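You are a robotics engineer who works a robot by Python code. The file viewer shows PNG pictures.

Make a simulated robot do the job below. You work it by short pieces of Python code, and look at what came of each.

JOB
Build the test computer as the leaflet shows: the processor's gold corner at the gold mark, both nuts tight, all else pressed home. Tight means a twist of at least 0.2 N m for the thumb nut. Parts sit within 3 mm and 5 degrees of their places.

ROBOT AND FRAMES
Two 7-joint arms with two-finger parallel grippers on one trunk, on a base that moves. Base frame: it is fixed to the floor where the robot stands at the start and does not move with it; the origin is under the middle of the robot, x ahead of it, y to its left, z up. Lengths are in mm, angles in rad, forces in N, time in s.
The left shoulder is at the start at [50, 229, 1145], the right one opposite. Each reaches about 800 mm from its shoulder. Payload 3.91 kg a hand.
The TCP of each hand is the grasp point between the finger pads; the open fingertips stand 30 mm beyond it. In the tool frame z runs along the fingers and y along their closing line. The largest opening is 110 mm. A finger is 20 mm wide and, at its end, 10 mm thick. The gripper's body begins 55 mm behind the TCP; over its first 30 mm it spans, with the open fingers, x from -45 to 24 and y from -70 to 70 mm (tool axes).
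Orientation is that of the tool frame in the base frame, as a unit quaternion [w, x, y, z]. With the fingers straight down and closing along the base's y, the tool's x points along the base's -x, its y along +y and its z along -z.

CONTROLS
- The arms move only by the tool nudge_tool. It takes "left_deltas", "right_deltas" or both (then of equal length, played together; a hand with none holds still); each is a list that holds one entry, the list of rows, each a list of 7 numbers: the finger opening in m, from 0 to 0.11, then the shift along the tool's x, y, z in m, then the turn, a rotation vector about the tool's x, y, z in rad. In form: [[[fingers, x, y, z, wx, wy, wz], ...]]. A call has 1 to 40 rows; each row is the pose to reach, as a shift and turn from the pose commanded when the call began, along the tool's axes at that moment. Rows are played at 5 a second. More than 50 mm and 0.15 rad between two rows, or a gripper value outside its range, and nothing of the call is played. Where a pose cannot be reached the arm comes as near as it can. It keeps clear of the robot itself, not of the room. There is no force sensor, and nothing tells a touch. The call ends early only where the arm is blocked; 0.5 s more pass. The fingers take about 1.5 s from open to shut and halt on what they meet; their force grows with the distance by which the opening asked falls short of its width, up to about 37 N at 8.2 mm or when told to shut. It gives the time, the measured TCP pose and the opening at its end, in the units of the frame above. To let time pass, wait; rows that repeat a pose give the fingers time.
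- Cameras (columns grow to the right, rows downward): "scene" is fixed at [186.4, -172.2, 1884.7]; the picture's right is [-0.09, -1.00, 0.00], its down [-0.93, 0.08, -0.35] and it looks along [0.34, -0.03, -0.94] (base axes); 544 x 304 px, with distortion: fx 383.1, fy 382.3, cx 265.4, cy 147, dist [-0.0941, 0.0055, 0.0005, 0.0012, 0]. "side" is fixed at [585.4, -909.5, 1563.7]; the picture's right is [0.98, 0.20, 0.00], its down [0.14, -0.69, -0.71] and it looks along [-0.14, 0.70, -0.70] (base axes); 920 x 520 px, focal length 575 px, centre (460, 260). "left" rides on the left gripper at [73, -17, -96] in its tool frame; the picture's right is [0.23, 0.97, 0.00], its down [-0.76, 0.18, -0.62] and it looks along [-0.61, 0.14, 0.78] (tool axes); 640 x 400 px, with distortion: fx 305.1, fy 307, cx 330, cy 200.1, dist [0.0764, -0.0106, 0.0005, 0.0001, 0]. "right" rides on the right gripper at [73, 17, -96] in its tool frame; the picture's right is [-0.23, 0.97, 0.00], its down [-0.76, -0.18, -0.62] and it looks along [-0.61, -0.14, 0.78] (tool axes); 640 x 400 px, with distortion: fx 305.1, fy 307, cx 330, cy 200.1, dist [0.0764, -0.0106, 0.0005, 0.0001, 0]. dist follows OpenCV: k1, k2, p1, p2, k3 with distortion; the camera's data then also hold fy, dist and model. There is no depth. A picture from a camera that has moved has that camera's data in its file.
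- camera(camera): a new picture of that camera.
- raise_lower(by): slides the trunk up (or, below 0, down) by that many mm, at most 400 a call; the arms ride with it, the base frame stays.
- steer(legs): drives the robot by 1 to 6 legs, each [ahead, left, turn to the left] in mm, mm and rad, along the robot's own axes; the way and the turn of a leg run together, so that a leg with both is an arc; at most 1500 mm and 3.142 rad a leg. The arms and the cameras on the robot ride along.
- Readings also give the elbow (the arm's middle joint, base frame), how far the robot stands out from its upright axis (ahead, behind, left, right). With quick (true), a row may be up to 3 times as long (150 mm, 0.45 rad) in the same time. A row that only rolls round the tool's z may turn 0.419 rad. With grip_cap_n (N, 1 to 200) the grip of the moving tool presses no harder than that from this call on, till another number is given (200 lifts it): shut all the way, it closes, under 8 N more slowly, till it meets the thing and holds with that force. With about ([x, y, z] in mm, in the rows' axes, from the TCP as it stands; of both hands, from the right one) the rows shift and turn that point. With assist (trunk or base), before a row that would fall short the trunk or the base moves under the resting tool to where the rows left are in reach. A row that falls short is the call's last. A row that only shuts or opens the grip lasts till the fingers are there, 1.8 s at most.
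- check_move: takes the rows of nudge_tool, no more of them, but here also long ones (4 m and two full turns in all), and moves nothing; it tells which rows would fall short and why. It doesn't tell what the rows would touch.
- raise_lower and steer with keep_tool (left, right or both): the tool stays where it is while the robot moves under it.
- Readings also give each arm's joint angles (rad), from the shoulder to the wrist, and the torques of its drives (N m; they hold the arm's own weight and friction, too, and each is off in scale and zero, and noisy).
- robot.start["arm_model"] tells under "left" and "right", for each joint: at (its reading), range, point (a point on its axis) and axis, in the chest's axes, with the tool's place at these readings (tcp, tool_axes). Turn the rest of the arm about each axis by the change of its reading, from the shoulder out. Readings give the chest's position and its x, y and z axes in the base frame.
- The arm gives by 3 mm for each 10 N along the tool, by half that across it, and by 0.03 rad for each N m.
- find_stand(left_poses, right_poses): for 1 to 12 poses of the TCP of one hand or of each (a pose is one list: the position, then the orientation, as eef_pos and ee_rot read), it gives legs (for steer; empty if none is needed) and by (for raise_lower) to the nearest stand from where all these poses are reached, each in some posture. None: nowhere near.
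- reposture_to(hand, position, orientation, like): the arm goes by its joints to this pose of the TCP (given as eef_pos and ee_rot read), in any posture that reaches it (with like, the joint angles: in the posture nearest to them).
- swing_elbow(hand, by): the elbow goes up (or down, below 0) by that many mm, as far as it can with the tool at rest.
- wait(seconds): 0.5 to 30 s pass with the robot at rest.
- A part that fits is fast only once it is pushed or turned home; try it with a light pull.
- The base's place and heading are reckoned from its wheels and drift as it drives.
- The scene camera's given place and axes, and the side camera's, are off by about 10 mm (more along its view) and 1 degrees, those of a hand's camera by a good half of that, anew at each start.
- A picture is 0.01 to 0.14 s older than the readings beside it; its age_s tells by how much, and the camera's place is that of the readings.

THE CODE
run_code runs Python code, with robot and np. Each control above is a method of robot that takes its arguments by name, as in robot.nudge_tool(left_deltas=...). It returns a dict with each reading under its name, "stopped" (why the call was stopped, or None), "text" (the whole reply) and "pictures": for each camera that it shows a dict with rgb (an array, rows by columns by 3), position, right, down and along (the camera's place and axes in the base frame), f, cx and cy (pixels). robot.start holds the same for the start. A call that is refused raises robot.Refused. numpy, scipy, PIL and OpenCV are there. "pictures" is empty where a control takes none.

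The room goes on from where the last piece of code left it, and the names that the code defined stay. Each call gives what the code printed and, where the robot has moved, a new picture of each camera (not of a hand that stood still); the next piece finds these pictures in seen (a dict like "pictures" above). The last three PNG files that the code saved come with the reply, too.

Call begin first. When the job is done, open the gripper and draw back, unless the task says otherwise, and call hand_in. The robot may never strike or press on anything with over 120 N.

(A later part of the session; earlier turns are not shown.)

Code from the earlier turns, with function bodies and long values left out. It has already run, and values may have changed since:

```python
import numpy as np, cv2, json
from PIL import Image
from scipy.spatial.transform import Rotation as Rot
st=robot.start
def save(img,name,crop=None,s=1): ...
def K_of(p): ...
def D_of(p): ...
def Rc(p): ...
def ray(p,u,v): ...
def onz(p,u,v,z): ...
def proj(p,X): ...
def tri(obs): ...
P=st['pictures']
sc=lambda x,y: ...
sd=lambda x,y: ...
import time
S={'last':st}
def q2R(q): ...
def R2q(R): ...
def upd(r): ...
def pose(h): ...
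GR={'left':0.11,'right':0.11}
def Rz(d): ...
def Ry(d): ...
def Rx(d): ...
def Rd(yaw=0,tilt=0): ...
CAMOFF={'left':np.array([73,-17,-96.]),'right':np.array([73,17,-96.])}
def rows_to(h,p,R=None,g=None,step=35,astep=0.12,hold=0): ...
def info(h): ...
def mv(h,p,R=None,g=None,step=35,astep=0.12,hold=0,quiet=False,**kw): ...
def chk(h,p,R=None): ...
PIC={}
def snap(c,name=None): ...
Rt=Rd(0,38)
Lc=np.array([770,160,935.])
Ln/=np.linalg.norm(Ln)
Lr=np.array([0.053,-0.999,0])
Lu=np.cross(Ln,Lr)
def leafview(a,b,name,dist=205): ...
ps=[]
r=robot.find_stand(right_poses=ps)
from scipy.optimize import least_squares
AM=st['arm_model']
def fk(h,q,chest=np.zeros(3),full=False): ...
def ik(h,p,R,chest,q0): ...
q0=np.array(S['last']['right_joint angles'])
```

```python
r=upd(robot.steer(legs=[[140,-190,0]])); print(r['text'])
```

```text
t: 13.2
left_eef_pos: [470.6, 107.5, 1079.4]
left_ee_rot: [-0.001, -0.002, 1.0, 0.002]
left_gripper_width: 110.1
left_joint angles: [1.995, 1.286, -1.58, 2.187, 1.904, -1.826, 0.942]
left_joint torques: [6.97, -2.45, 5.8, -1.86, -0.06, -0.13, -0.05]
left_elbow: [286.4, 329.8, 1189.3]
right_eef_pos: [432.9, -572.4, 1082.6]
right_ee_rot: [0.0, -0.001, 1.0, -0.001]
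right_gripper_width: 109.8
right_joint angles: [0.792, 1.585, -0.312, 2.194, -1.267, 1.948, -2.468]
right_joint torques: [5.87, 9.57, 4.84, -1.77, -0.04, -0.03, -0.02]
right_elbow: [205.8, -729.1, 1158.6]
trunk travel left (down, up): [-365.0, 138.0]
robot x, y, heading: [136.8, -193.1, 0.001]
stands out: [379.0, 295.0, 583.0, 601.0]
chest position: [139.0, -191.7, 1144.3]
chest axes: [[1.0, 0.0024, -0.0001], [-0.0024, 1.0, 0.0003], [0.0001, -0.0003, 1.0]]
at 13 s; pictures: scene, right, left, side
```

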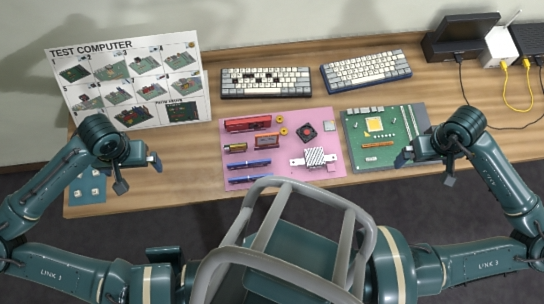

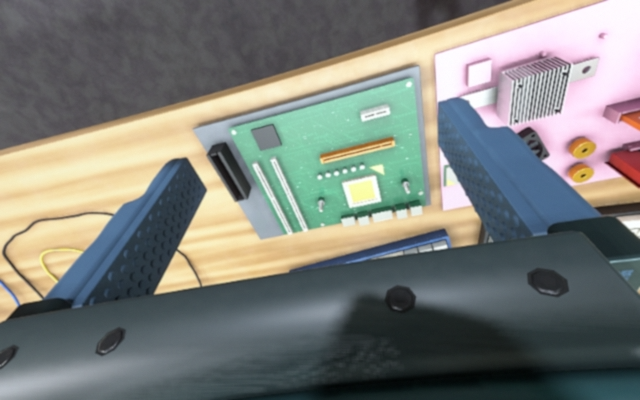

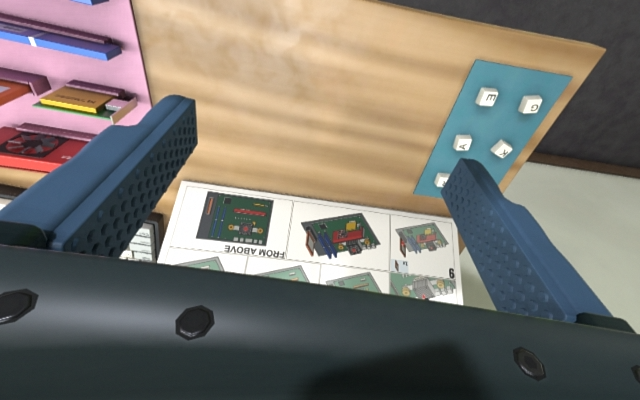

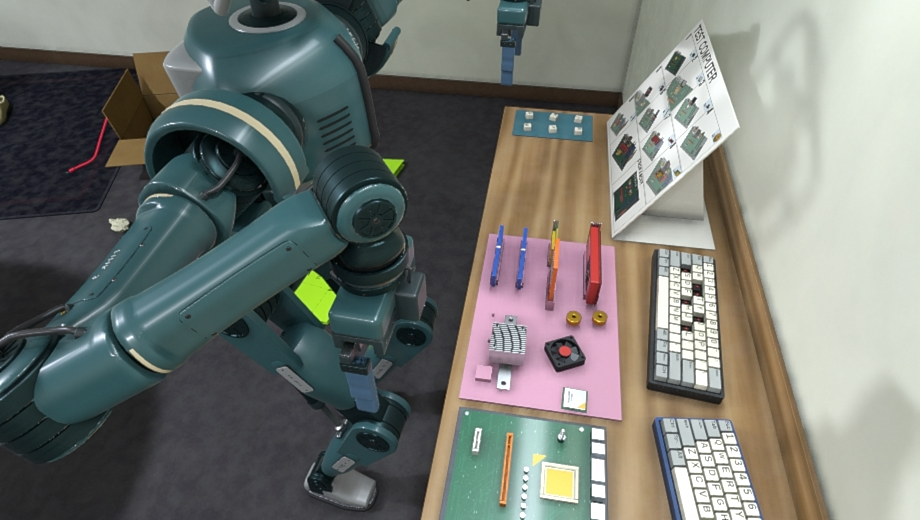

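```python
def shot(h,name):
    r=robot.camera(camera=h); upd(r); p=r['pictures'][h]
    p=dict(p); p['tp'],p['tR']=pose(h); p['hand']=h; p['w']=S['last'][h+'_gripper_width']; PIC[name]=p; return p
r=robot.camera(camera='right'); print(r.keys())
mv('right',[600,-570,1000],Rd(-10))
mv('right',[620,-570,900],Rd(-10),hold=1); shot('right','b0')
mv('right',[610,-570,900],Rd(-90),hold=1); shot('right','b1')
mv('right',[600,-570,900],Rd(-180),hold=1); shot('right','b2')
for i in range(3): save(PIC['b%d'%i]['rgb'],'abc'[i]+'.png',(60,0,600,290),2.8)
for i in range(3):
    p=PIC['b%d'%i]; print(p['tR'].T@(p['position']-p['tp']), (p['tR'].T@Rc(p)).round(4).tolist())
```

```text
dict_keys(['stopped', 'text', 'taken', 'pictures'])
right t 15.1 p [ 600.1 -569.7 1001.1] yaw -9.87 z-axis [-0.002, 0.002, -1.0] w 109.8 q [1.21, 1.105, -0.951, 1.67, -1.703, 1.874, -2.47] stop None
right t 16.1 p [ 620.3 -568.2  899.7] yaw -9.87 z-axis [-0.004, 0.002, -1.0] w 109.8 q [1.047, 1.051, -1.03, 1.571, -1.819, 1.648, -2.524] stop None
right t 19.1 p [ 608.7 -572.3  900.1] yaw -90.00 z-axis [0.004, -0.001, -1.0] w 109.8 q [0.974, 1.073, -0.942, 1.623, -1.84, 1.667, -1.119] stop None
right t 22.3 p [ 600.6 -568.6  901.1] yaw 179.43 z-axis [0.002, -0.002, -1.0] w 109.8 q [0.932, 1.084, -0.892, 1.665, -1.848, 1.689, 0.476] stop None
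[ 72.88  15.36 -96.87] [[-0.229, -0.7601, -0.6081], [0.9734, -0.1793, -0.1425], [-0.0007, -0.6246, 0.7809]]
[ 72.66  16.91 -96.53] [[-0.2282, -0.7625, -0.6055], [0.9736, -0.178, -0.1427], [0.0011, -0.6222, 0.7829]]
[ 72.18  18.57 -96.42] [[-0.2258, -0.7606, -0.6088], [0.9742, -0.1768, -0.1404], [-0.0008, -0.6248, 0.7809]]
at 22 s; pictures: scene, right, side, a.png, b.png, c.png
```

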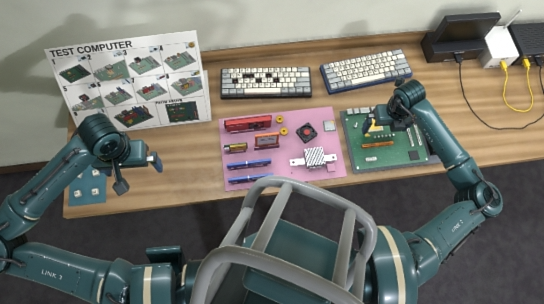

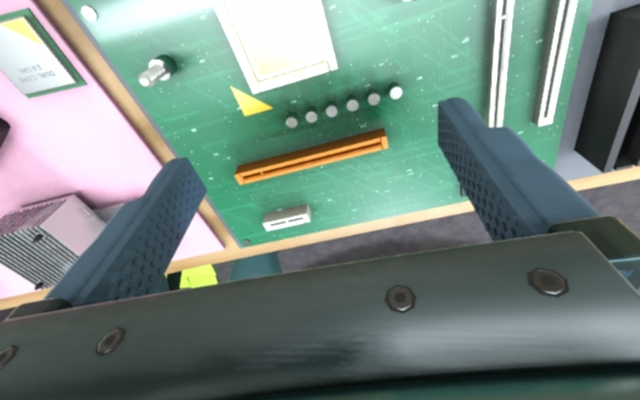

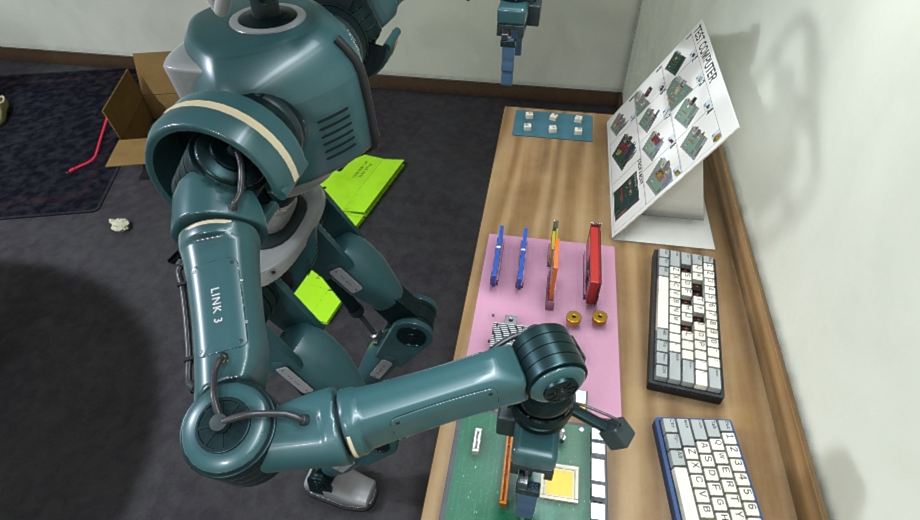

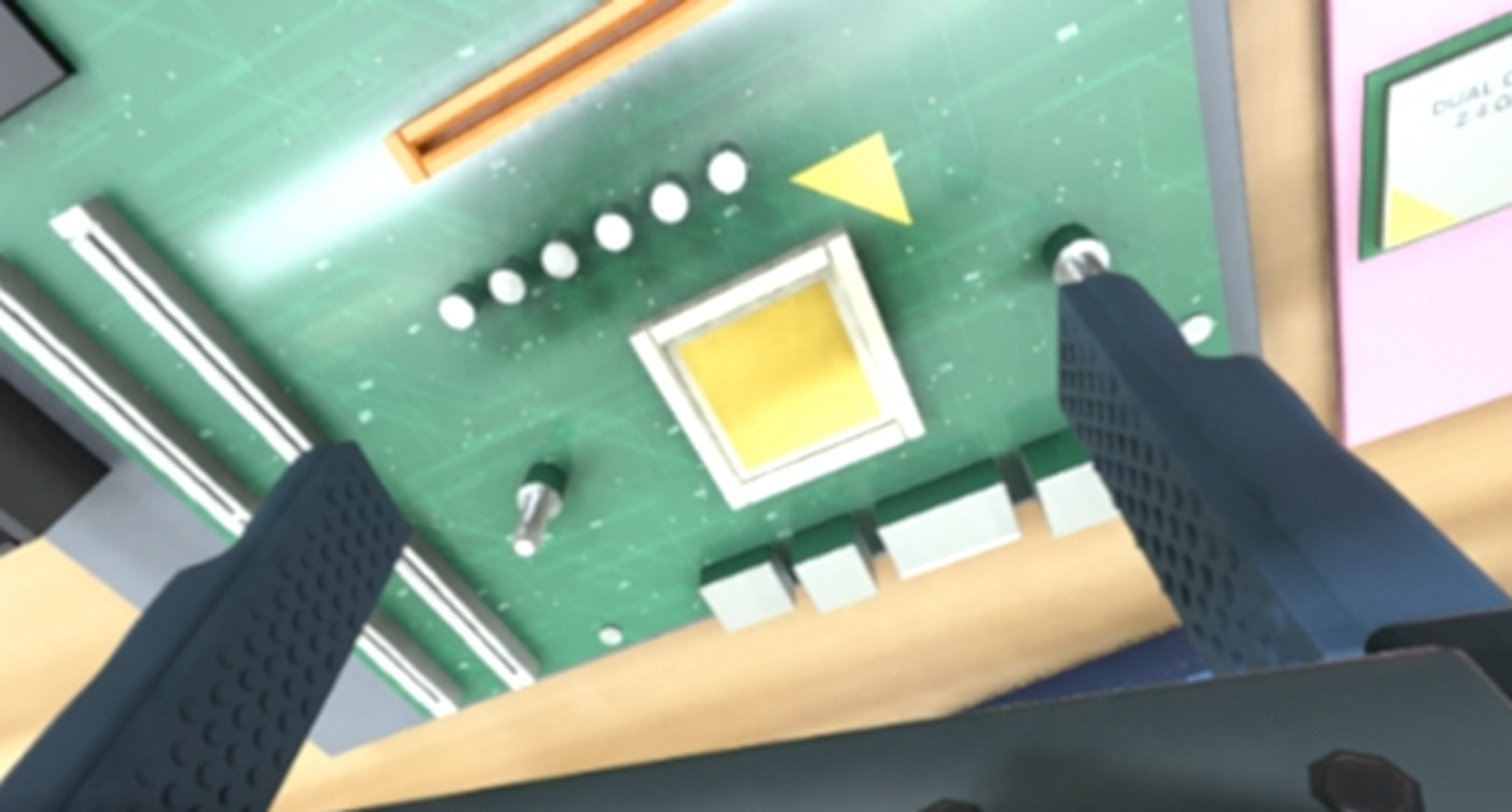

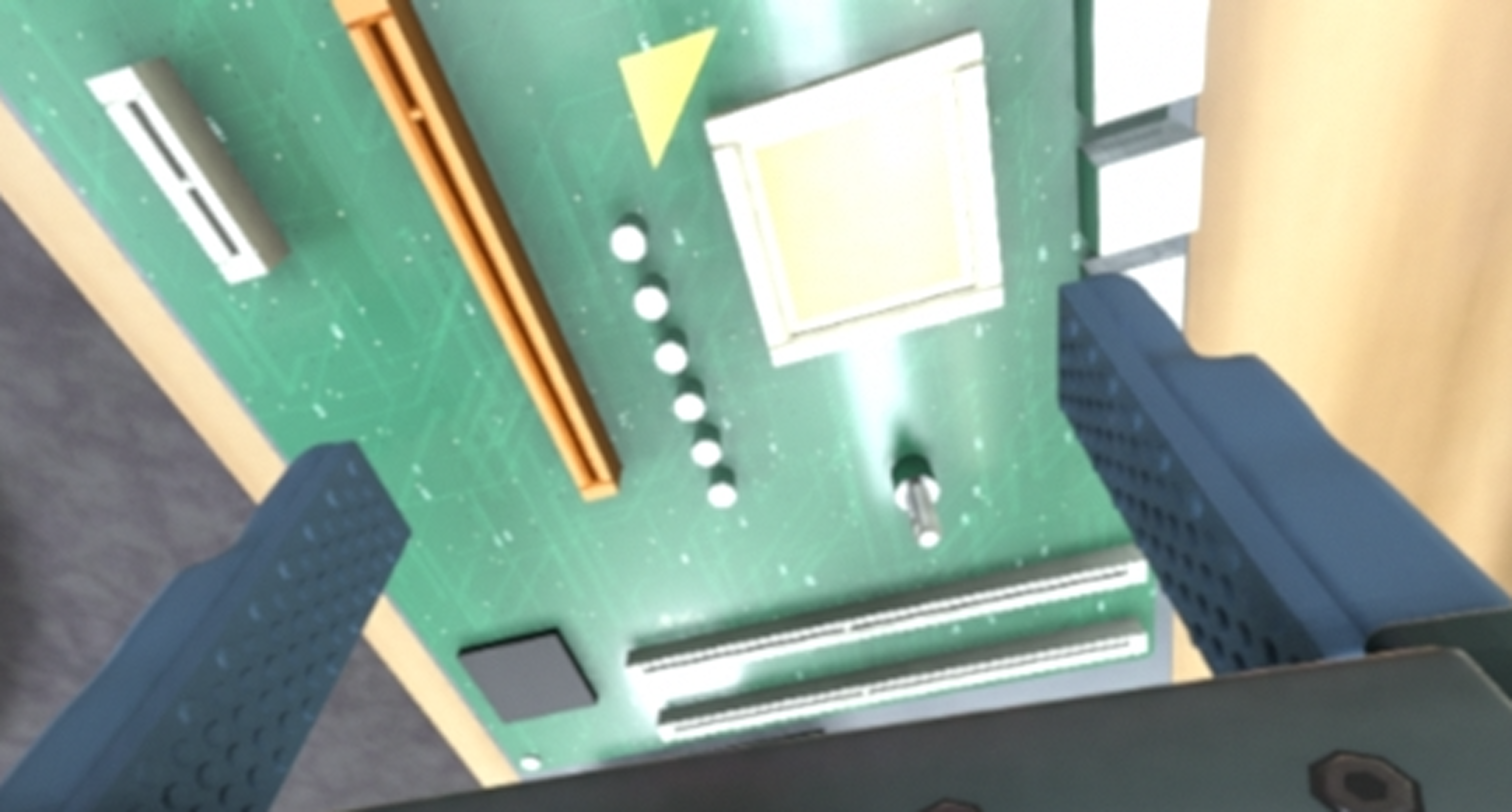

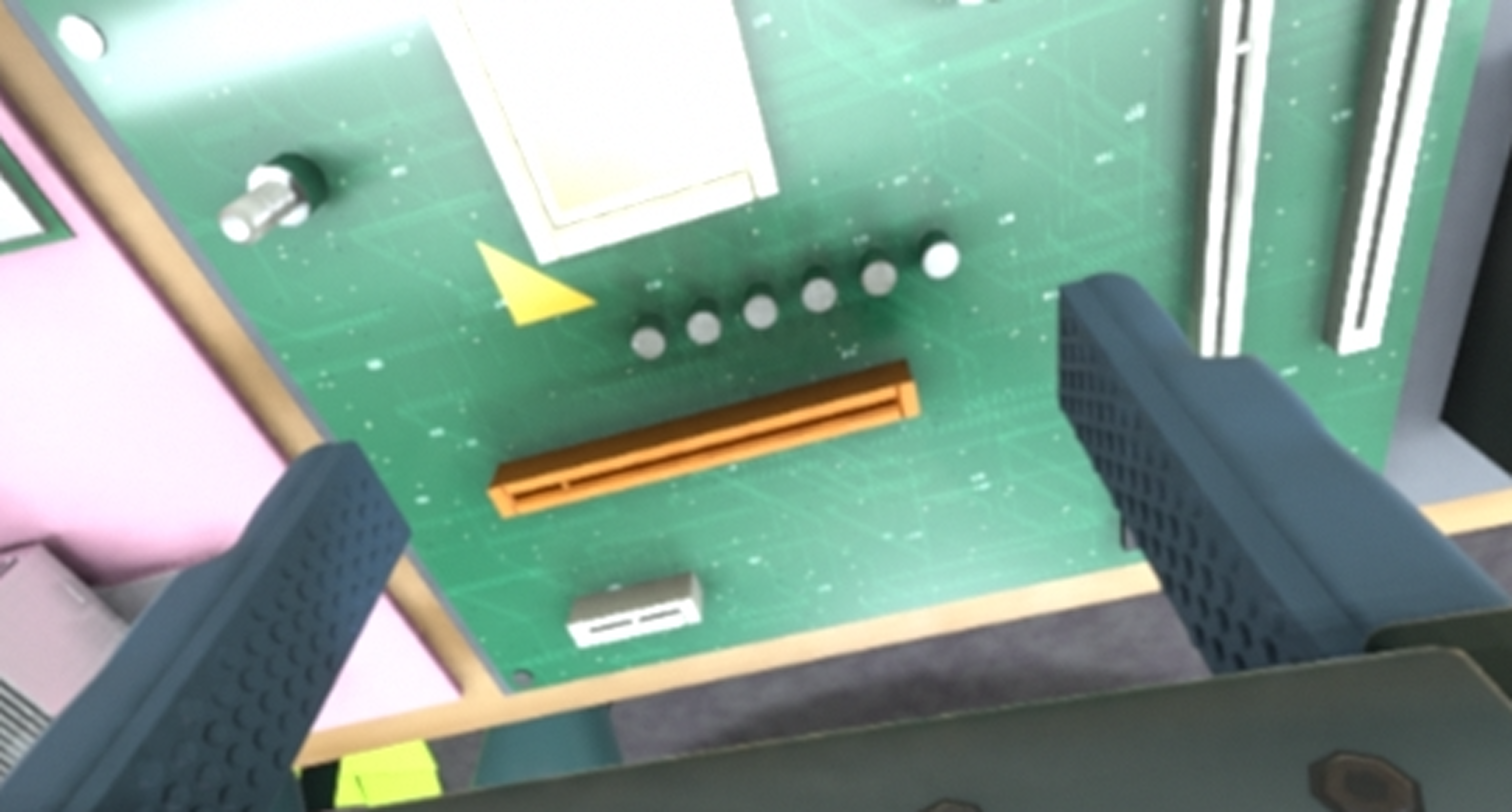

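```python
np.set_printoptions(precision=3)
def rel(p,h='right'):
    tp,tR=pose(h); return tR.T@(p['position']-tp), Rot.from_matrix(tR.T@Rc(p)).as_rotvec()
def fkr(h):
    r=S['last']; C=np.array(r['chest axes']).T; a,b=fk(h,r[h+'_joint angles']); return C@a+np.array(r['chest position']),C@b
for i in range(3):
    r=upd(robot.wait(seconds=0.5)); p=snap('right'); print(r['right_eef_pos'],r['right_ee_rot'],p['position'],rel(p),fkr('right')[0],r['chest position'])
r=mv('right',[620,-570,900],Rd(-180),hold=1); print(r['pictures'].keys())
p=r['pictures'].get('right'); 
if p: print(p['position'],rel(p))
for i in range(3):
    p=snap('right'); print(p['position'],rel(p))
    r=upd(robot.wait(seconds=0.5)); p=snap('right'); print(r['right_eef_pos'],r['right_ee_rot'],p['position'],rel(p),fkr('right')[0],r['chest position'])
print(r['text'])
```

```text
[601.0, -568.4, 901.2] [0.0, 1.0, -0.002, 0.0] [ 672.7 -587.6  995.7] (array([ 71.776,  18.913, -94.5  ]), array([-0.478, -0.6  ,  1.725])) [ 601.396 -570.905  900.951] [139.1, -193.0, 1144.5]
[601.1, -568.3, 901.3] [0.0, 1.0, -0.002, 0.0] [ 672.8 -587.4  995.8] (array([ 71.776,  18.813, -94.5  ]), array([-0.477, -0.599,  1.725])) [ 600.918 -570.328  900.504] [139.1, -193.0, 1144.5]
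[601.1, -568.3, 901.2] [0.0, 1.0, -0.002, 0.0] [ 672.8 -587.4  995.7] (array([ 71.776,  18.813, -94.5  ]), array([-0.478, -0.599,  1.725])) [ 600.918 -570.328  900.504] [139.1, -193.0, 1144.5]
right t 24.6 p [ 619.8 -571.1  899.7] yaw 179.89 z-axis [0.0, -0.0, -1.0] w 109.8 q [0.969, 1.028, -0.902, 1.576, -1.873, 1.702, 0.433] stop None
dict_keys([])
[ 691.6 -589.2  995.7] (array([ 71.836,  17.956, -96.   ]), array([-0.478, -0.601,  1.726]))
[619.9, -571.0, 899.5] [0.001, 1.0, -0.002, 0.001] [ 691.7 -589.1  995.6] (array([ 72.064,  18.004, -95.92 ]), array([-0.478, -0.603,  1.724])) [ 619.401 -572.28   899.667] [139.1, -193.0, 1144.5]
[ 691.7 -589.1  995.6] (array([ 72.064,  18.004, -95.92 ]), array([-0.478, -0.603,  1.724]))
[619.8, -571.1, 899.5] [0.001, 1.0, -0.002, 0.001] [ 691.6 -589.2  995.5] (array([ 72.064,  18.004, -95.82 ]), array([-0.478, -0.603,  1.724])) [ 619.401 -572.28   899.667] [139.1, -193.0, 1144.5]
[ 691.6 -589.2  995.5] (array([ 72.064,  18.004, -95.82 ]), array([-0.478, -0.603,  1.724]))
[619.8, -571.1, 899.5] [0.001, 1.0, -0.002, 0.001] [ 691.6 -589.2  995.6] (array([ 72.064,  18.004, -95.92 ]), array([-0.478, -0.603,  1.724])) [ 619.401 -572.28   899.667] [139.1, -193.0, 1144.5]
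t: 26.1
left_eef_pos: [470.7, 107.5, 1079.4]
left_ee_rot: [-0.001, -0.002, 1.0, 0.002]
left_gripper_width: 110.1
left_joint angles: [1.997, 1.285, -1.578, 2.185, 1.906, -1.827, 0.942]
left_joint torques: [7.13, -2.84, 5.81, -1.88, -0.06, -0.11, -0.05]
left_elbow: [281.3, 329.0, 1186.7]
right_eef_pos: [619.8, -571.1, 899.5]
right_ee_rot: [0.001, 1.0, -0.002, 0.001]
right_gripper_width: 109.8
right_joint angles: [0.967, 1.028, -0.902, 1.578, -1.873, 1.702, 0.435]
right_joint torques: [13.22, 6.45, 6.05, 2.8, -0.03, -0.05, -0.01]
right_elbow: [339.7, -675.7, 1056.7]
trunk travel left (down, up): [-365.0, 138.0]
robot x, y, heading: [137.0, -193.4, 0.001]
stands out: [580.0, 295.0, 583.0, 555.0]
chest position: [139.1, -193.0, 1144.5]
chest axes: [[1.0, 0.0024, 0.0], [-0.0024, 1.0, 0.0], [0.0, 0.0, 1.0]]
at 26 s; pictures: scene, right, side
```

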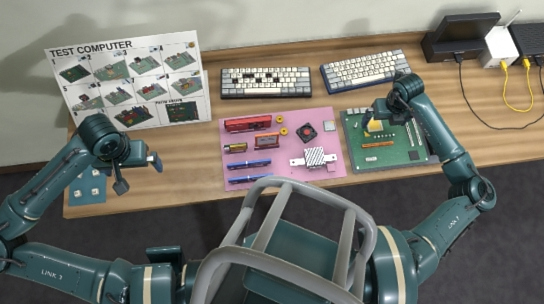

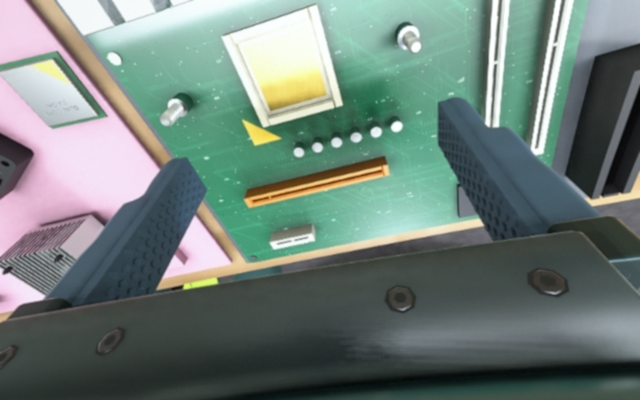

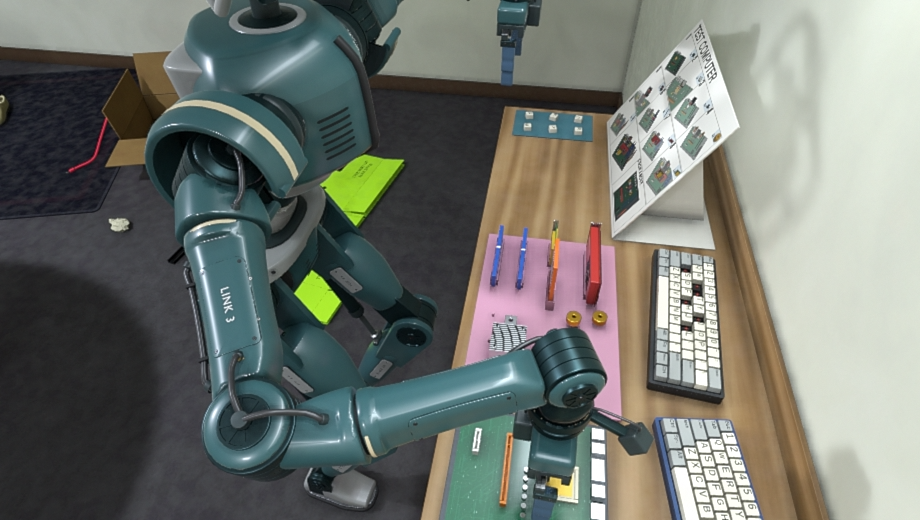

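```python
np.set_printoptions(precision=2)
def cv(n,x,y,x0=60,y0=0,s=2.8): return (PIC[n],x0+(x+.5)/s-.5,y0+(y+.5)/s-.5)
for n,o in [('cap1',[cv('b0',727,171),cv('b1',628,242),cv('b2',647,343)]),('cap6',[cv('b0',456,311),cv('b1',721,494),cv('b2',939,260)]),
 ('tri',[cv('b0',881,131),cv('b1',618,59),cv('b2',517,326)]),('sock',[cv('b0',846,230),cv('b1',705,122),cv('b2',541,263)]),('sock2',[cv('b0',629,338),cv('b1',776,366),cv('b2',779,192)]),
 ('stud2',[cv('b0',524,546),cv('b1',928,537)]),('pcie',[cv('b0',417,184),cv('b1',616,493),cv('b2',913,380)])]:
    print(n,tri(o))
```

```text
cap1 (array([ 592.47, -553.07,  820.8 ]), [10.5, 5.9, 10.5])
cap6 (array([ 594.46, -616.92,  819.56]), [10.2, 5.4, 9.9])
tri (array([ 599.93, -524.08,  812.36]), [10.1, 6.2, 10.4])
sock (array([ 613.1 , -536.43,  816.96]), [9.9, 5.9, 10.4])
sock2 (array([ 615.07, -587.68,  816.99]), [10.0, 5.5, 10.1])
stud2 (array([ 638.95, -632.25,  837.18]), [5.7, 5.7])
pcie (array([ 570.76, -607.65,  823.62]), [9.6, 5.4, 9.6])
at 26 s; pictures: none, as the robot has not moved
```

```python
# track the commanded pose exactly; readings are kept beside it
CMD={h:pose(h) for h in ('left','right')}
LOG=[]
def rows_cmd(h,p,R,g,step,astep,hold):
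    p0,Ra=CMD[h]
    d=Ra.T@(np.array(p,float)-p0); w=Rot.from_matrix(Ra.T@R).as_rotvec()
    n=int(max(1,np.ceil(np.linalg.norm(d)/step),np.ceil(np.linalg.norm(w)/astep)))
    rows=[[g,*(d*(i/n)/1000),*(w*i/n)] for i in range(1,n+1)]
    rows+= [rows[-1]]*hold
    return [[float(x) for x in r] for r in rows]
def yawof(R): return np.degrees(np.arctan2(-R[0,1],R[1,1]))
def go(h,p=None,R=None,g=None,step=35,astep=0.13,hold=0,quiet=False,**kw):
    if R is None: R=CMD[h][1]
    if p is None: p=CMD[h][0]
    if g is None: g=GR[h]
    rows=rows_cmd(h,p,R,g,step,astep,hold); assert len(rows)<=40,len(rows)
    r=upd(robot.nudge_tool(**{h+'_deltas':[rows]},**kw)); GR[h]=g
    CMD[h]=(np.array(p,float),R)
    a,b=pose(h); e=a-p; er=Rot.from_matrix(b@R.T).as_rotvec()
    LOG.append((h,CMD[h],(a,b),fkr(h)))
    if not quiet or r['stopped'] or np.linalg.norm(e)>5:
        print(h[0],'t%.0f'%r['t'],'cmd',np.array(p,float).round(1),'yaw %.1f'%yawof(R),'err',e.round(1),'fk',(fkr(h)[0]-p).round(1),'rot(mrad)',(er*1000).round(0),'w',r[h+'_gripper_width'],'stop',r['stopped'])
    if r['stopped']: print(r['text']); raise RuntimeError('stopped')
    return r
def shot(h,name,w=0.5):
    if w: upd(robot.wait(seconds=w))
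    p=dict(robot.camera(camera=h)['pictures'][h]); p['tp'],p['tR']=pose(h); p['fk']=fkr(h); p['cmd']=CMD[h]; p['hand']=h; p['w']=S['last'][h+'_gripper_width']; PIC[name]=p; return p
V=[([620,-570,910],-180,0),([620,-580,920],-225,0),([600,-570,915],-270,0),([600,-570,960],-225,0),([590,-570,960],-180,0),([600,-620,900],-180,-15),([600,-570,900],-135,0),([600,-580,960],-90,0),([600,-560,905],-90,0),([600,-600,910],-90,15),([600,-560,900],-90,-18),([600,-580,905],-50,0),([590,-580,905],-15,0),([590,-580,960],-15,0)]
for i,(p,y,t) in enumerate(V):
    go('right',p,Rd(y,t)); shot('right','c%d'%i)
def sheet(names,fn,s=0.6,cols=4,crop=(0,0,640,300)):
    x0,y0,x1,y1=crop
    ims=[cv2.resize(PIC[n]['rgb'][y0:y1,x0:x1],None,fx=s,fy=s,interpolation=cv2.INTER_AREA if s<1 else cv2.INTER_CUBIC) for n in names]
    while len(ims)%cols: ims.append(np.zeros_like(ims[0]))
    Image.fromarray(np.vstack([np.hstack(ims[i:i+cols]) for i in range(0,len(ims),cols)])).save(fn)
sheet(['c%d'%i for i in range(14)],'a.png',0.8,3)
```

```text
r t27 cmd [ 620. -570.  910.] yaw -180.0 err [-0.4 -0.3  0.1] fk [-0.2 -0.1  0.1] rot(mrad) [-2. -6.  6.] w 109.8 stop None
r t29 cmd [ 620. -580.  920.] yaw 135.0 err [ 0.2 -0.3 -1.3] fk [ 0.4 -1.6 -0.8] rot(mrad) [-1. -2. -0.] w 109.8 stop None
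r t31 cmd [ 600. -570.  915.] yaw 90.0 err [0.5 1.1 0.5] fk [-0.  -1.3  0.4] rot(mrad) [0. 0. 3.] w 109.8 stop None
r t34 cmd [ 600. -570.  960.] yaw 135.0 err [-0.2 -0.5  0. ] fk [-0.5 -1.2 -0.4] rot(mrad) [-2.  1.  3.] w 109.8 stop None
r t36 cmd [ 590. -570.  960.] yaw -180.0 err [ 1.7  0.8 -0.5] fk [ 0.7 -1.5 -0.2] rot(mrad) [-2. -2.  6.] w 109.8 stop None
r t37 cmd [ 600. -620.  900.] yaw -180.0 err [-0.2  0.4 -1.5] fk [-0.2 -1.2 -0.5] rot(mrad) [-1. -3.  4.] w 109.8 stop None
r t40 cmd [ 600. -570.  900.] yaw -135.0 err [-0.3  0.4 -0.2] fk [-0.5 -2.  -0.4] rot(mrad) [ 5. -2.  3.] w 109.8 stop None
r t42 cmd [ 600. -580.  960.] yaw -90.0 err [-0.7  0.2  0.5] fk [-0.3 -0.9 -0.2] rot(mrad) [0. 0. 8.] w 109.8 stop None
r t44 cmd [ 600. -560.  905.] yaw -90.0 err [-0.6  0.6 -0.9] fk [ 0.  -1.3 -0.2] rot(mrad) [0. 0. 6.] w 109.8 stop None
r t45 cmd [ 600. -600.  910.] yaw -90.0 err [ 0.9 -0.8  0.2] fk [ 0.5 -1.   0.4] rot(mrad) [4. 1. 6.] w 109.8 stop None
r t47 cmd [ 600. -560.  900.] yaw -90.0 err [ 0.1  0.2 -0.6] fk [ 0.5 -1.6  0. ] rot(mrad) [1. 2. 6.] w 109.8 stop None
r t49 cmd [ 600. -580.  905.] yaw -50.0 err [-1.   0.6 -2.4] fk [-0.1 -1.1 -0.7] rot(mrad) [-3.  4.  8.] w 109.8 stop None
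r t51 cmd [ 590. -580.  905.] yaw -15.0 err [ 0.9  1.9 -0.3] fk [ 0.6 -0.9  0.2] rot(mrad) [-2. -2.  1.] w 109.8 stop None
r t52 cmd [ 590. -580.  960.] yaw -15.0 err [-0.2  0.6 -0.9] fk [-0.8 -1.8  0.4] rot(mrad) [-2. -2. -1.] w 109.8 stop None
at 53 s; pictures: scene, right, side, a.png
```

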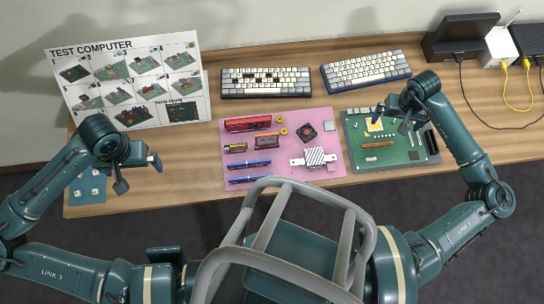

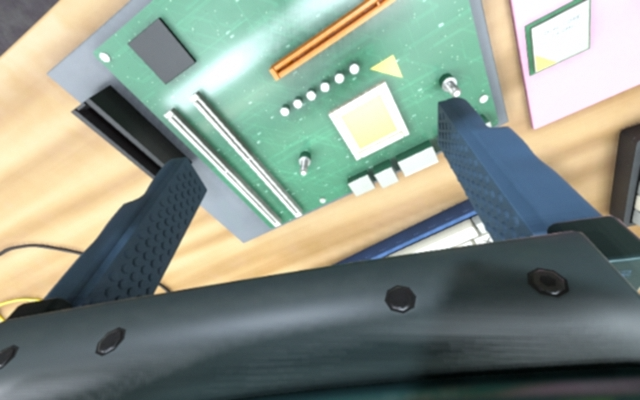

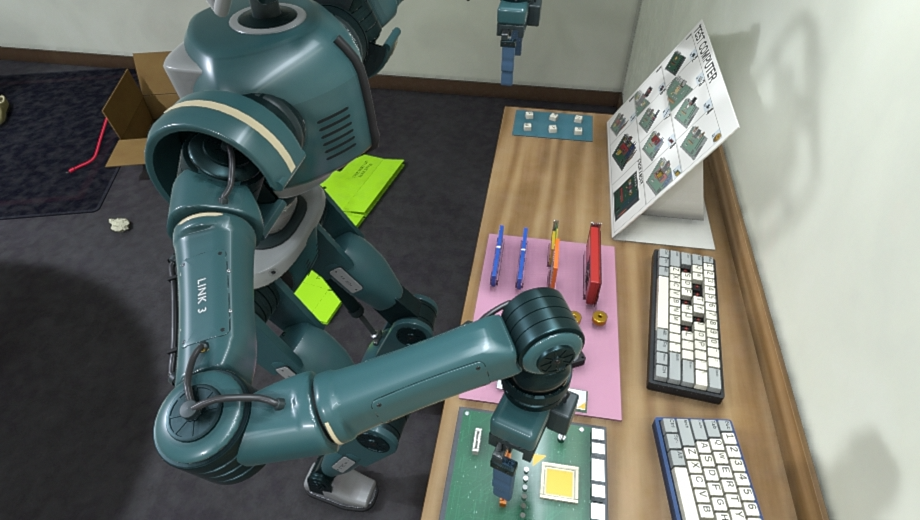

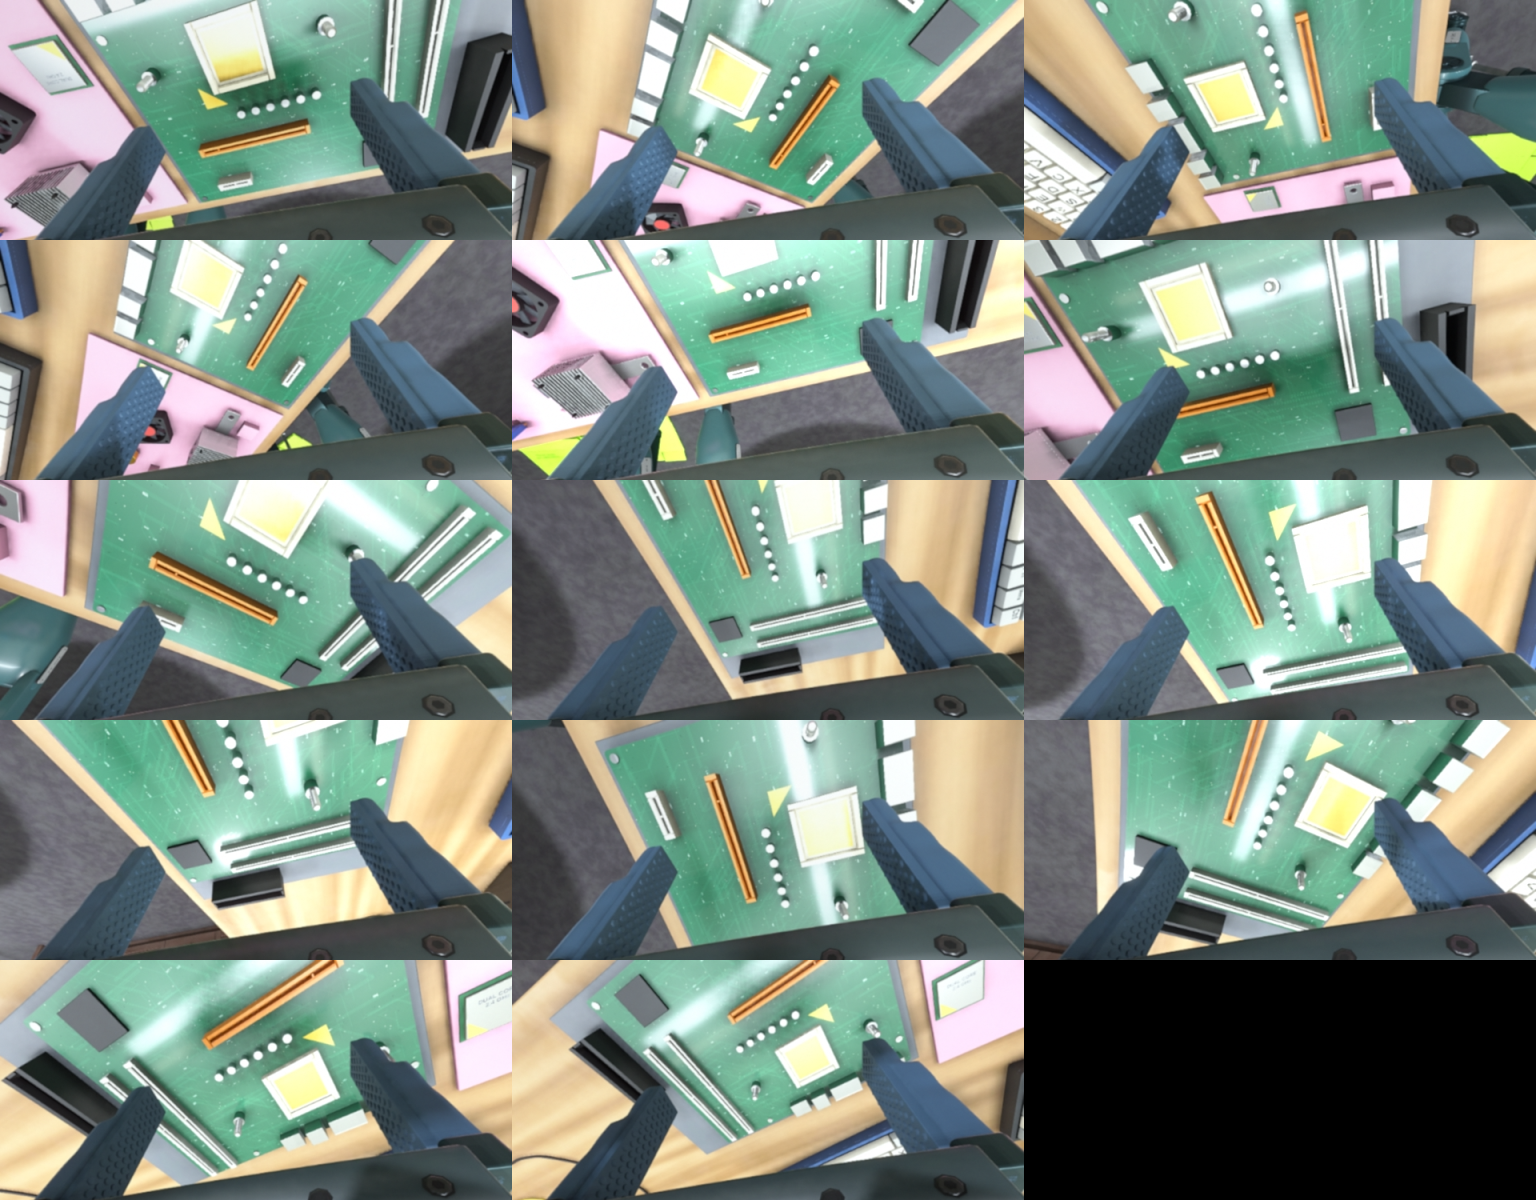

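```python
def sh(i,x,y): return ('c%d'%i,((x-512*(i%3))+.5)/.8-.5,((y-240*(i//3))+.5)/.8-.5)
OBS={'cap1':[sh(0,241,114),sh(1,773,117),sh(2,1283,99),sh(3,249,317),sh(4,747,296),sh(5,1201,374),sh(6,232,561),sh(7,756,511),sh(8,1270,560),sh(10,766,833),sh(11,1288,772),sh(12,287,1038),sh(13,795,1015)],
'cap6':[sh(0,317,94),sh(1,814,51),sh(2,1256,10),sh(3,283,248),sh(4,815,275),sh(5,1275,355),sh(6,303,600),sh(7,775,578),sh(8,1291,628),sh(9,249,794),sh(10,785,904),sh(11,1258,846),sh(12,219,1078),sh(13,740,1049)],
'tri':[sh(0,205,108),sh(1,753,132),sh(2,1283,126),sh(3,232,332),sh(4,714,290),sh(6,200,526),sh(8,1269,512),sh(10,768,793),sh(12,326,1025),sh(13,829,1006)]}
p=PIC['c0']; HE0={'right':(np.array([73,17,-96.]),Rot.from_rotvec(np.mean([Rot.from_matrix(PIC['c%d'%i]['tR'].T@Rc(PIC['c%d'%i])).as_rotvec() for i in range(14)],0)).as_matrix())}
def toolest(p):
    # blend of commanded pose, TCP reading and the camera's own reading
    t0,R0_=HE0[p['hand']]
    Rcam=Rot.from_matrix(Rc(p)).as_matrix()@R0_.T
    R=Rot.from_matrix(np.stack([p['tR'],Rcam,p['fk'][1]])).mean().as_matrix()
    t=(2*p['cmd'][0]+p['tp']+(p['position']-R@t0))/4
    return t,R
def pj(p,C,Rm,X):
    Y=(np.atleast_2d(X)-C)@Rm; x=Y[:,0]/Y[:,2];y=Y[:,1]/Y[:,2];r2=x*x+y*y;k1,k2,p1,p2,_=D_of(p)
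    f=1+k1*r2+k2*r2*r2
    return np.stack([p['f']*(x*f+2*p1*x*y+p2*(r2+2*x*x))+p['cx'],p.get('fy',p['f'])*(y*f+p1*(r2+2*y*y)+2*p2*x*y)+p['cy']],1)
names=list(OBS)
TE={n:toolest(PIC[n]) for n in PIC if n[0]=='c'}
def f(x):
    t=HE0['right'][0]+x[:3];R=Rot.from_rotvec(x[3:6]/100).as_matrix()@HE0['right'][1];res=[]
    for j,k in enumerate(names):
        for n,u,v in OBS[k]:
            a,b=TE[n]; res+=list(pj(PIC[n],a+b@t,b@R,x[6+3*j:9+3*j])[0]-[u,v])
    return np.r_[res,x[:6]*0.02]
s=least_squares(f,np.r_[np.zeros(6),592,-553,815,594,-617,815,600,-524,805]); print(s.x,np.std(s.fun),np.abs(s.fun).max())
HE={'right':(HE0['right'][0]+s.x[:3],Rot.from_rotvec(s.x[3:6]/100).as_matrix()@HE0['right'][1])}
def setcam(p,tool=None):
    a,b=toolest(p) if tool is None else tool; t,R=HE[p['hand']]; p['C']=a+b@t; p['Rm']=b@R; p['T']=(a,b)
for n in TE: setcam(PIC[n])
def ortho(p,z,x0,x1,y0,y1,res=0.25,mask=False):
    # picture as the robot sees the table: up = +x, right = -y
    xs=np.arange(x1,x0,-res);ys=np.arange(y1,y0,-res);Xg,Yg=np.meshgrid(xs,ys,indexing='ij')
    X=np.stack([Xg.ravel(),Yg.ravel(),np.full(Xg.size,z)],1)
    uv=pj(p,p['C'],p['Rm'],X).reshape(*Xg.shape,2).astype(np.float32)
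    Y=(X-p['C'])@p['Rm']; bad=((Y[:,2]<1)|(np.hypot(Y[:,0],Y[:,1])>1.5*Y[:,2])).reshape(Xg.shape); uv[bad]=-10
    im=cv2.remap(p['rgb'],uv[...,0],uv[...,1],cv2.INTER_CUBIC)
    return (im,uv) if mask else im
zb=s.x[-1]
ims=[ortho(PIC['c%d'%i],zb,470,720,-780,-450,0.65) for i in (0,1,2,5,6,8,10,11,12)]
Image.fromarray(np.vstack([np.hstack(ims[i:i+3]) for i in (0,3,6)])).save('a.png')
```

```text
[  -6.38    8.59    3.4     0.76   -1.17    0.24  597.21 -555.44  828.84  600.03 -615.09  829.12  604.52 -528.22  822.14] 1.079934254876848 4.09412365883577
at 53 s; pictures: a.png
```

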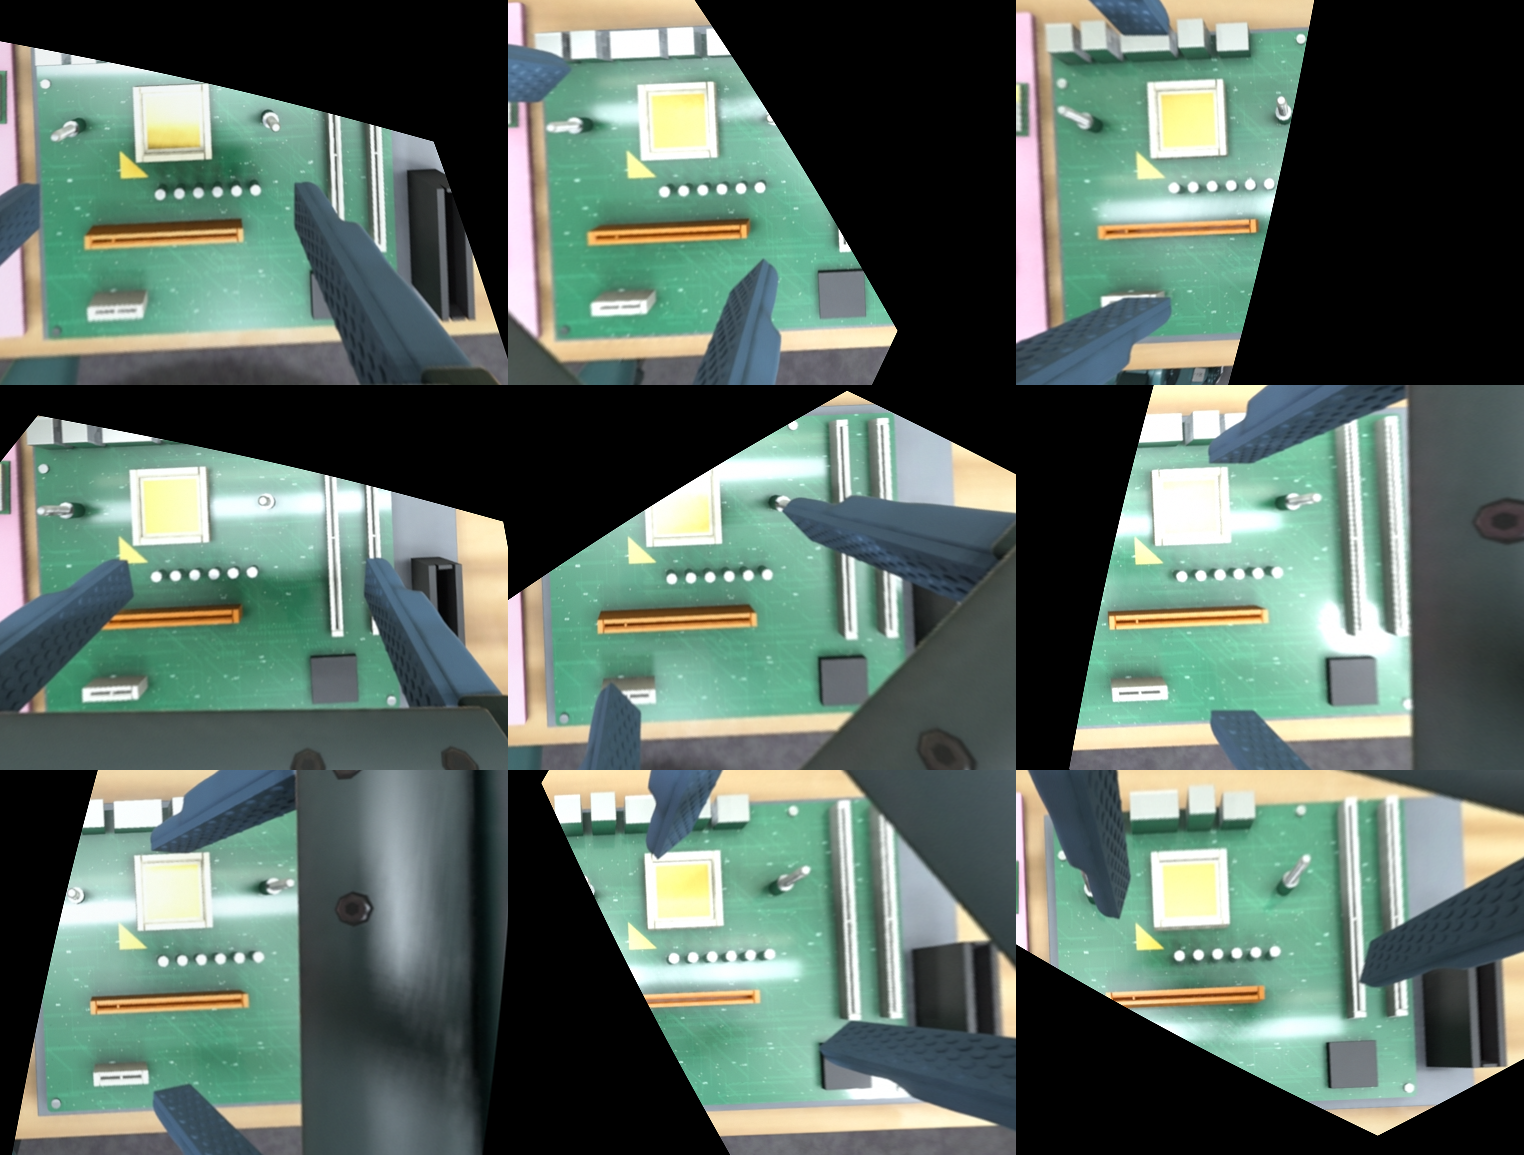

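```python
BX=(495,705,-725,-465); RES=0.3
def hp(p,z):
    im,uv=ortho(p,z,*BX,RES,mask=True); f=im.astype(np.float32)
    g=f[...,0]*0.6+f[...,1]*0.2+f[...,2]*0.2
    med=cv2.medianBlur(im,15).astype(np.float32)
    m=((med[...,1]-med[...,0]>22)&(med[...,1]-med[...,2]>6)&(med[...,1]>85)&(uv[...,0]>2)&(uv[...,0]<637)&(uv[...,1]>2)&(uv[...,1]<300)).astype(np.uint8)
    m=cv2.erode(m,np.ones((11,11),np.uint8))
    h=cv2.GaussianBlur(g,(0,0),1.3)-cv2.GaussianBlur(g,(0,0),5)
    return np.clip(h,-15,25)*m,m,uv
def template(ns,z):
    H=[hp(PIC[n],z) for n in ns]; A=np.stack([np.where(m>0,h,np.nan) for h,m,_ in H]); cnt=np.sum([m for _,m,_ in H],0)
    import warnings
    with warnings.catch_warnings():
        warnings.simplefilter('ignore'); T=np.nan_to_num(np.nanmean(A,0))
    T[cnt<2]=0; return T.astype(np.float32),cnt,H
def keypts(T,cnt,n=400):
    k=cv2.goodFeaturesToTrack(T,n,0.02,14,mask=cv2.erode((cnt>=3).astype(np.uint8),np.ones((21,21),np.uint8)),blockSize=9)[:,0].astype(int); return k
def match(T,kp,h,m,uv,w=13,sr=8,th=0.6):
    out=[]
    for j,(c,r) in enumerate(kp):
        if r-w-sr<0 or c-w-sr<0 or r+w+sr>=T.shape[0] or c+w+sr>=T.shape[1]: continue
        if m[r-w:r+w+1,c-w:c+w+1].mean()<0.9: continue
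        cc=cv2.matchTemplate(h[r-w-sr:r+w+sr+1,c-w-sr:c+w+sr+1],T[r-w:r+w+1,c-w:c+w+1],cv2.TM_CCOEFF_NORMED)
        i0,j0=np.unravel_index(cc.argmax(),cc.shape)
        if cc.max()<th or min(i0,j0)==0 or max(i0,j0)==2*sr: continue
        q=lambda a,b,c_:(a-c_)/(2*(a-2*b+c_))
        rr=r+i0-sr+q(*cc[i0-1:i0+2,j0]); c2=c+j0-sr+q(*cc[i0,j0-1:j0+2])
        u=cv2.getRectSubPix(np.ascontiguousarray(uv[...,0]),(1,1),(float(c2),float(rr)))[0,0]; v=cv2.getRectSubPix(np.ascontiguousarray(uv[...,1]),(1,1),(float(c2),float(rr)))[0,0]
        out.append((j,u,v))
    return np.array(out).reshape(-1,3)
def kp2xy(kp): return np.stack([BX[1]-kp[:,1]*RES,BX[3]-kp[:,0]*RES],1)
from scipy.sparse import lil_matrix
def BA(ns,z,it=1):
    T,cnt,H=template(ns,z); kp=keypts(T,cnt); XY=kp2xy(kp)
    M=[match(T,kp,*h) for h in H]; print([len(m) for m in M])
    nv=len(ns); TEs=[toolest(PIC[n]) for n in ns]; he=HE['right']
    C0=[(PIC[n]['C'],PIC[n]['Rm']) for n in ns]
    def un(x):
        t=he[0]+x[:3];R=Rot.from_rotvec(x[3:6]/100).as_matrix()@he[1]; cams=[(C0[i][0]+x[7+6*i:10+6*i],Rot.from_rotvec(x[10+6*i:13+6*i]/100).as_matrix()@C0[i][1]) for i in range(nv)]
        X=np.c_[XY+x[7+6*nv:].reshape(-1,2),np.full(len(XY),z+x[6])]; return t,R,cams,X
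    def f(x):
        t,R,cams,X=un(x);res=[]
        for i in range(nv):
            C,Rm=cams[i]; res.append(((pj(PIC[ns[i]],C,Rm,X[M[i][:,0].astype(int)])-M[i][:,1:])/0.3).ravel())
            Rt_=Rm@R.T; res.append((C-Rt_@t-TEs[i][0])/0.4); res.append(Rot.from_matrix(Rt_@TEs[i][1].T).as_rotvec()/0.0015)
        res.append(x[7+6*nv:]/5); return np.concatenate(res)
    x0=np.zeros(7+6*nv+2*len(XY)); n=len(f(x0)); Sp=lil_matrix((n,len(x0)),dtype=int); k=0
    for i in range(nv):
        for j in M[i][:,0].astype(int):
            Sp[k:k+2,6]=1;Sp[k:k+2,7+6*i:13+6*i]=1;Sp[k:k+2,7+6*nv+2*j:9+6*nv+2*j]=1;k+=2
        Sp[k:k+6,:6]=1;Sp[k:k+6,7+6*i:13+6*i]=1;k+=6
    for j in range(2*len(XY)): Sp[k+j,7+6*nv+j]=1
    s=least_squares(f,x0,jac_sparsity=Sp,loss='soft_l1',x_scale='jac',max_nfev=25,tr_options={'atol':1e-10,'btol':1e-10})
    t,R,cams,X=un(s.x); HE['right']=(t,R)
    for n_,(C,Rm) in zip(ns,cams): PIC[n_]['C'],PIC[n_]['Rm']=C,Rm; PIC[n_]['T']=(C-Rm@R.T@t,Rm@R.T)
    print('he',t,s.x[:7],'med res px',np.median(np.abs(s.fun))*0.3); return z+s.x[6]
CN=['c%d'%i for i in range(14)]
t0=time.time()
for it in range(3): zb=BA(CN,zb); print(zb,time.time()-t0)
for n in CN: p=PIC[n]; print(n,p['T'][0]-p['cmd'][0],Rot.from_matrix(p['T'][1]@p['cmd'][1].T).as_rotvec()*1000)
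TT,cnt,_=template(CN,zb); KP=keypts(TT,cnt); save(np.clip(TT*8+100,0,255).astype(np.uint8),'a.png')
```

```text
[115, 108, 92, 97, 120, 111, 107, 108, 101, 89, 100, 115, 100, 107]
he [ 66.92  24.25 -93.88] [ 0.3  -1.34 -1.28 -0.86 -0.21 -0.1   0.41] med res px 0.07159832807897715
822.5486949727982 11.808869361877441
[119, 101, 93, 97, 110, 107, 104, 99, 93, 81, 97, 98, 99, 99]
he [ 67.16  24.21 -93.88] [ 0.24 -0.04 -0.01 -0.02 -0.06 -0.07 -0.29] med res px 0.060763182832793916
822.2606312256198 22.943910598754883
[120, 103, 96, 96, 112, 108, 101, 101, 92, 81, 94, 102, 98, 103]
he [ 67.25  24.23 -93.92] [ 0.09  0.01 -0.04  0.01 -0.01 -0.03 -0.11] med res px 0.059577912124495924
822.1496367684476 33.18151092529297
c0 [-0.93  0.3   0.05] [-3.13 -2.04  4.26]
c1 [-0.46  0.18 -0.68] [-1.15 -2.03  2.92]
c2 [-0.47 -0.03  0.04] [0.38 2.75 5.4 ]
c3 [-0.39 -0.09 -0.37] [-1.45  0.02  1.18]
c4 [ 0.06  0.07 -0.53] [-2.08 -1.31  5.05]
c5 [-0.45 -0.26 -0.91] [ 0.74 -2.14  3.43]
c6 [-0.56 -0.   -0.04] [ 4.68 -1.2   2.09]
c7 [-0.68 -0.01 -0.43] [ 1.66 -1.86  6.52]
c8 [-0.1 -0.9 -0.7] [ 1.56 -1.35  6.57]
c9 [ 0.01 -0.95 -0.45] [ 3.46 -0.46  6.03]
c10 [ 0.13 -0.25  0.  ] [-0.22  2.56  6.87]
c11 [-0.38  0.31 -0.75] [-2.68  3.    3.66]
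c12 [ 0.48  0.12 -0.05] [-4.2   0.35 -0.58]
c13 [-0.86  0.11  0.34] [-4.23  0.39 -0.81]
at 53 s; pictures: a.png
```

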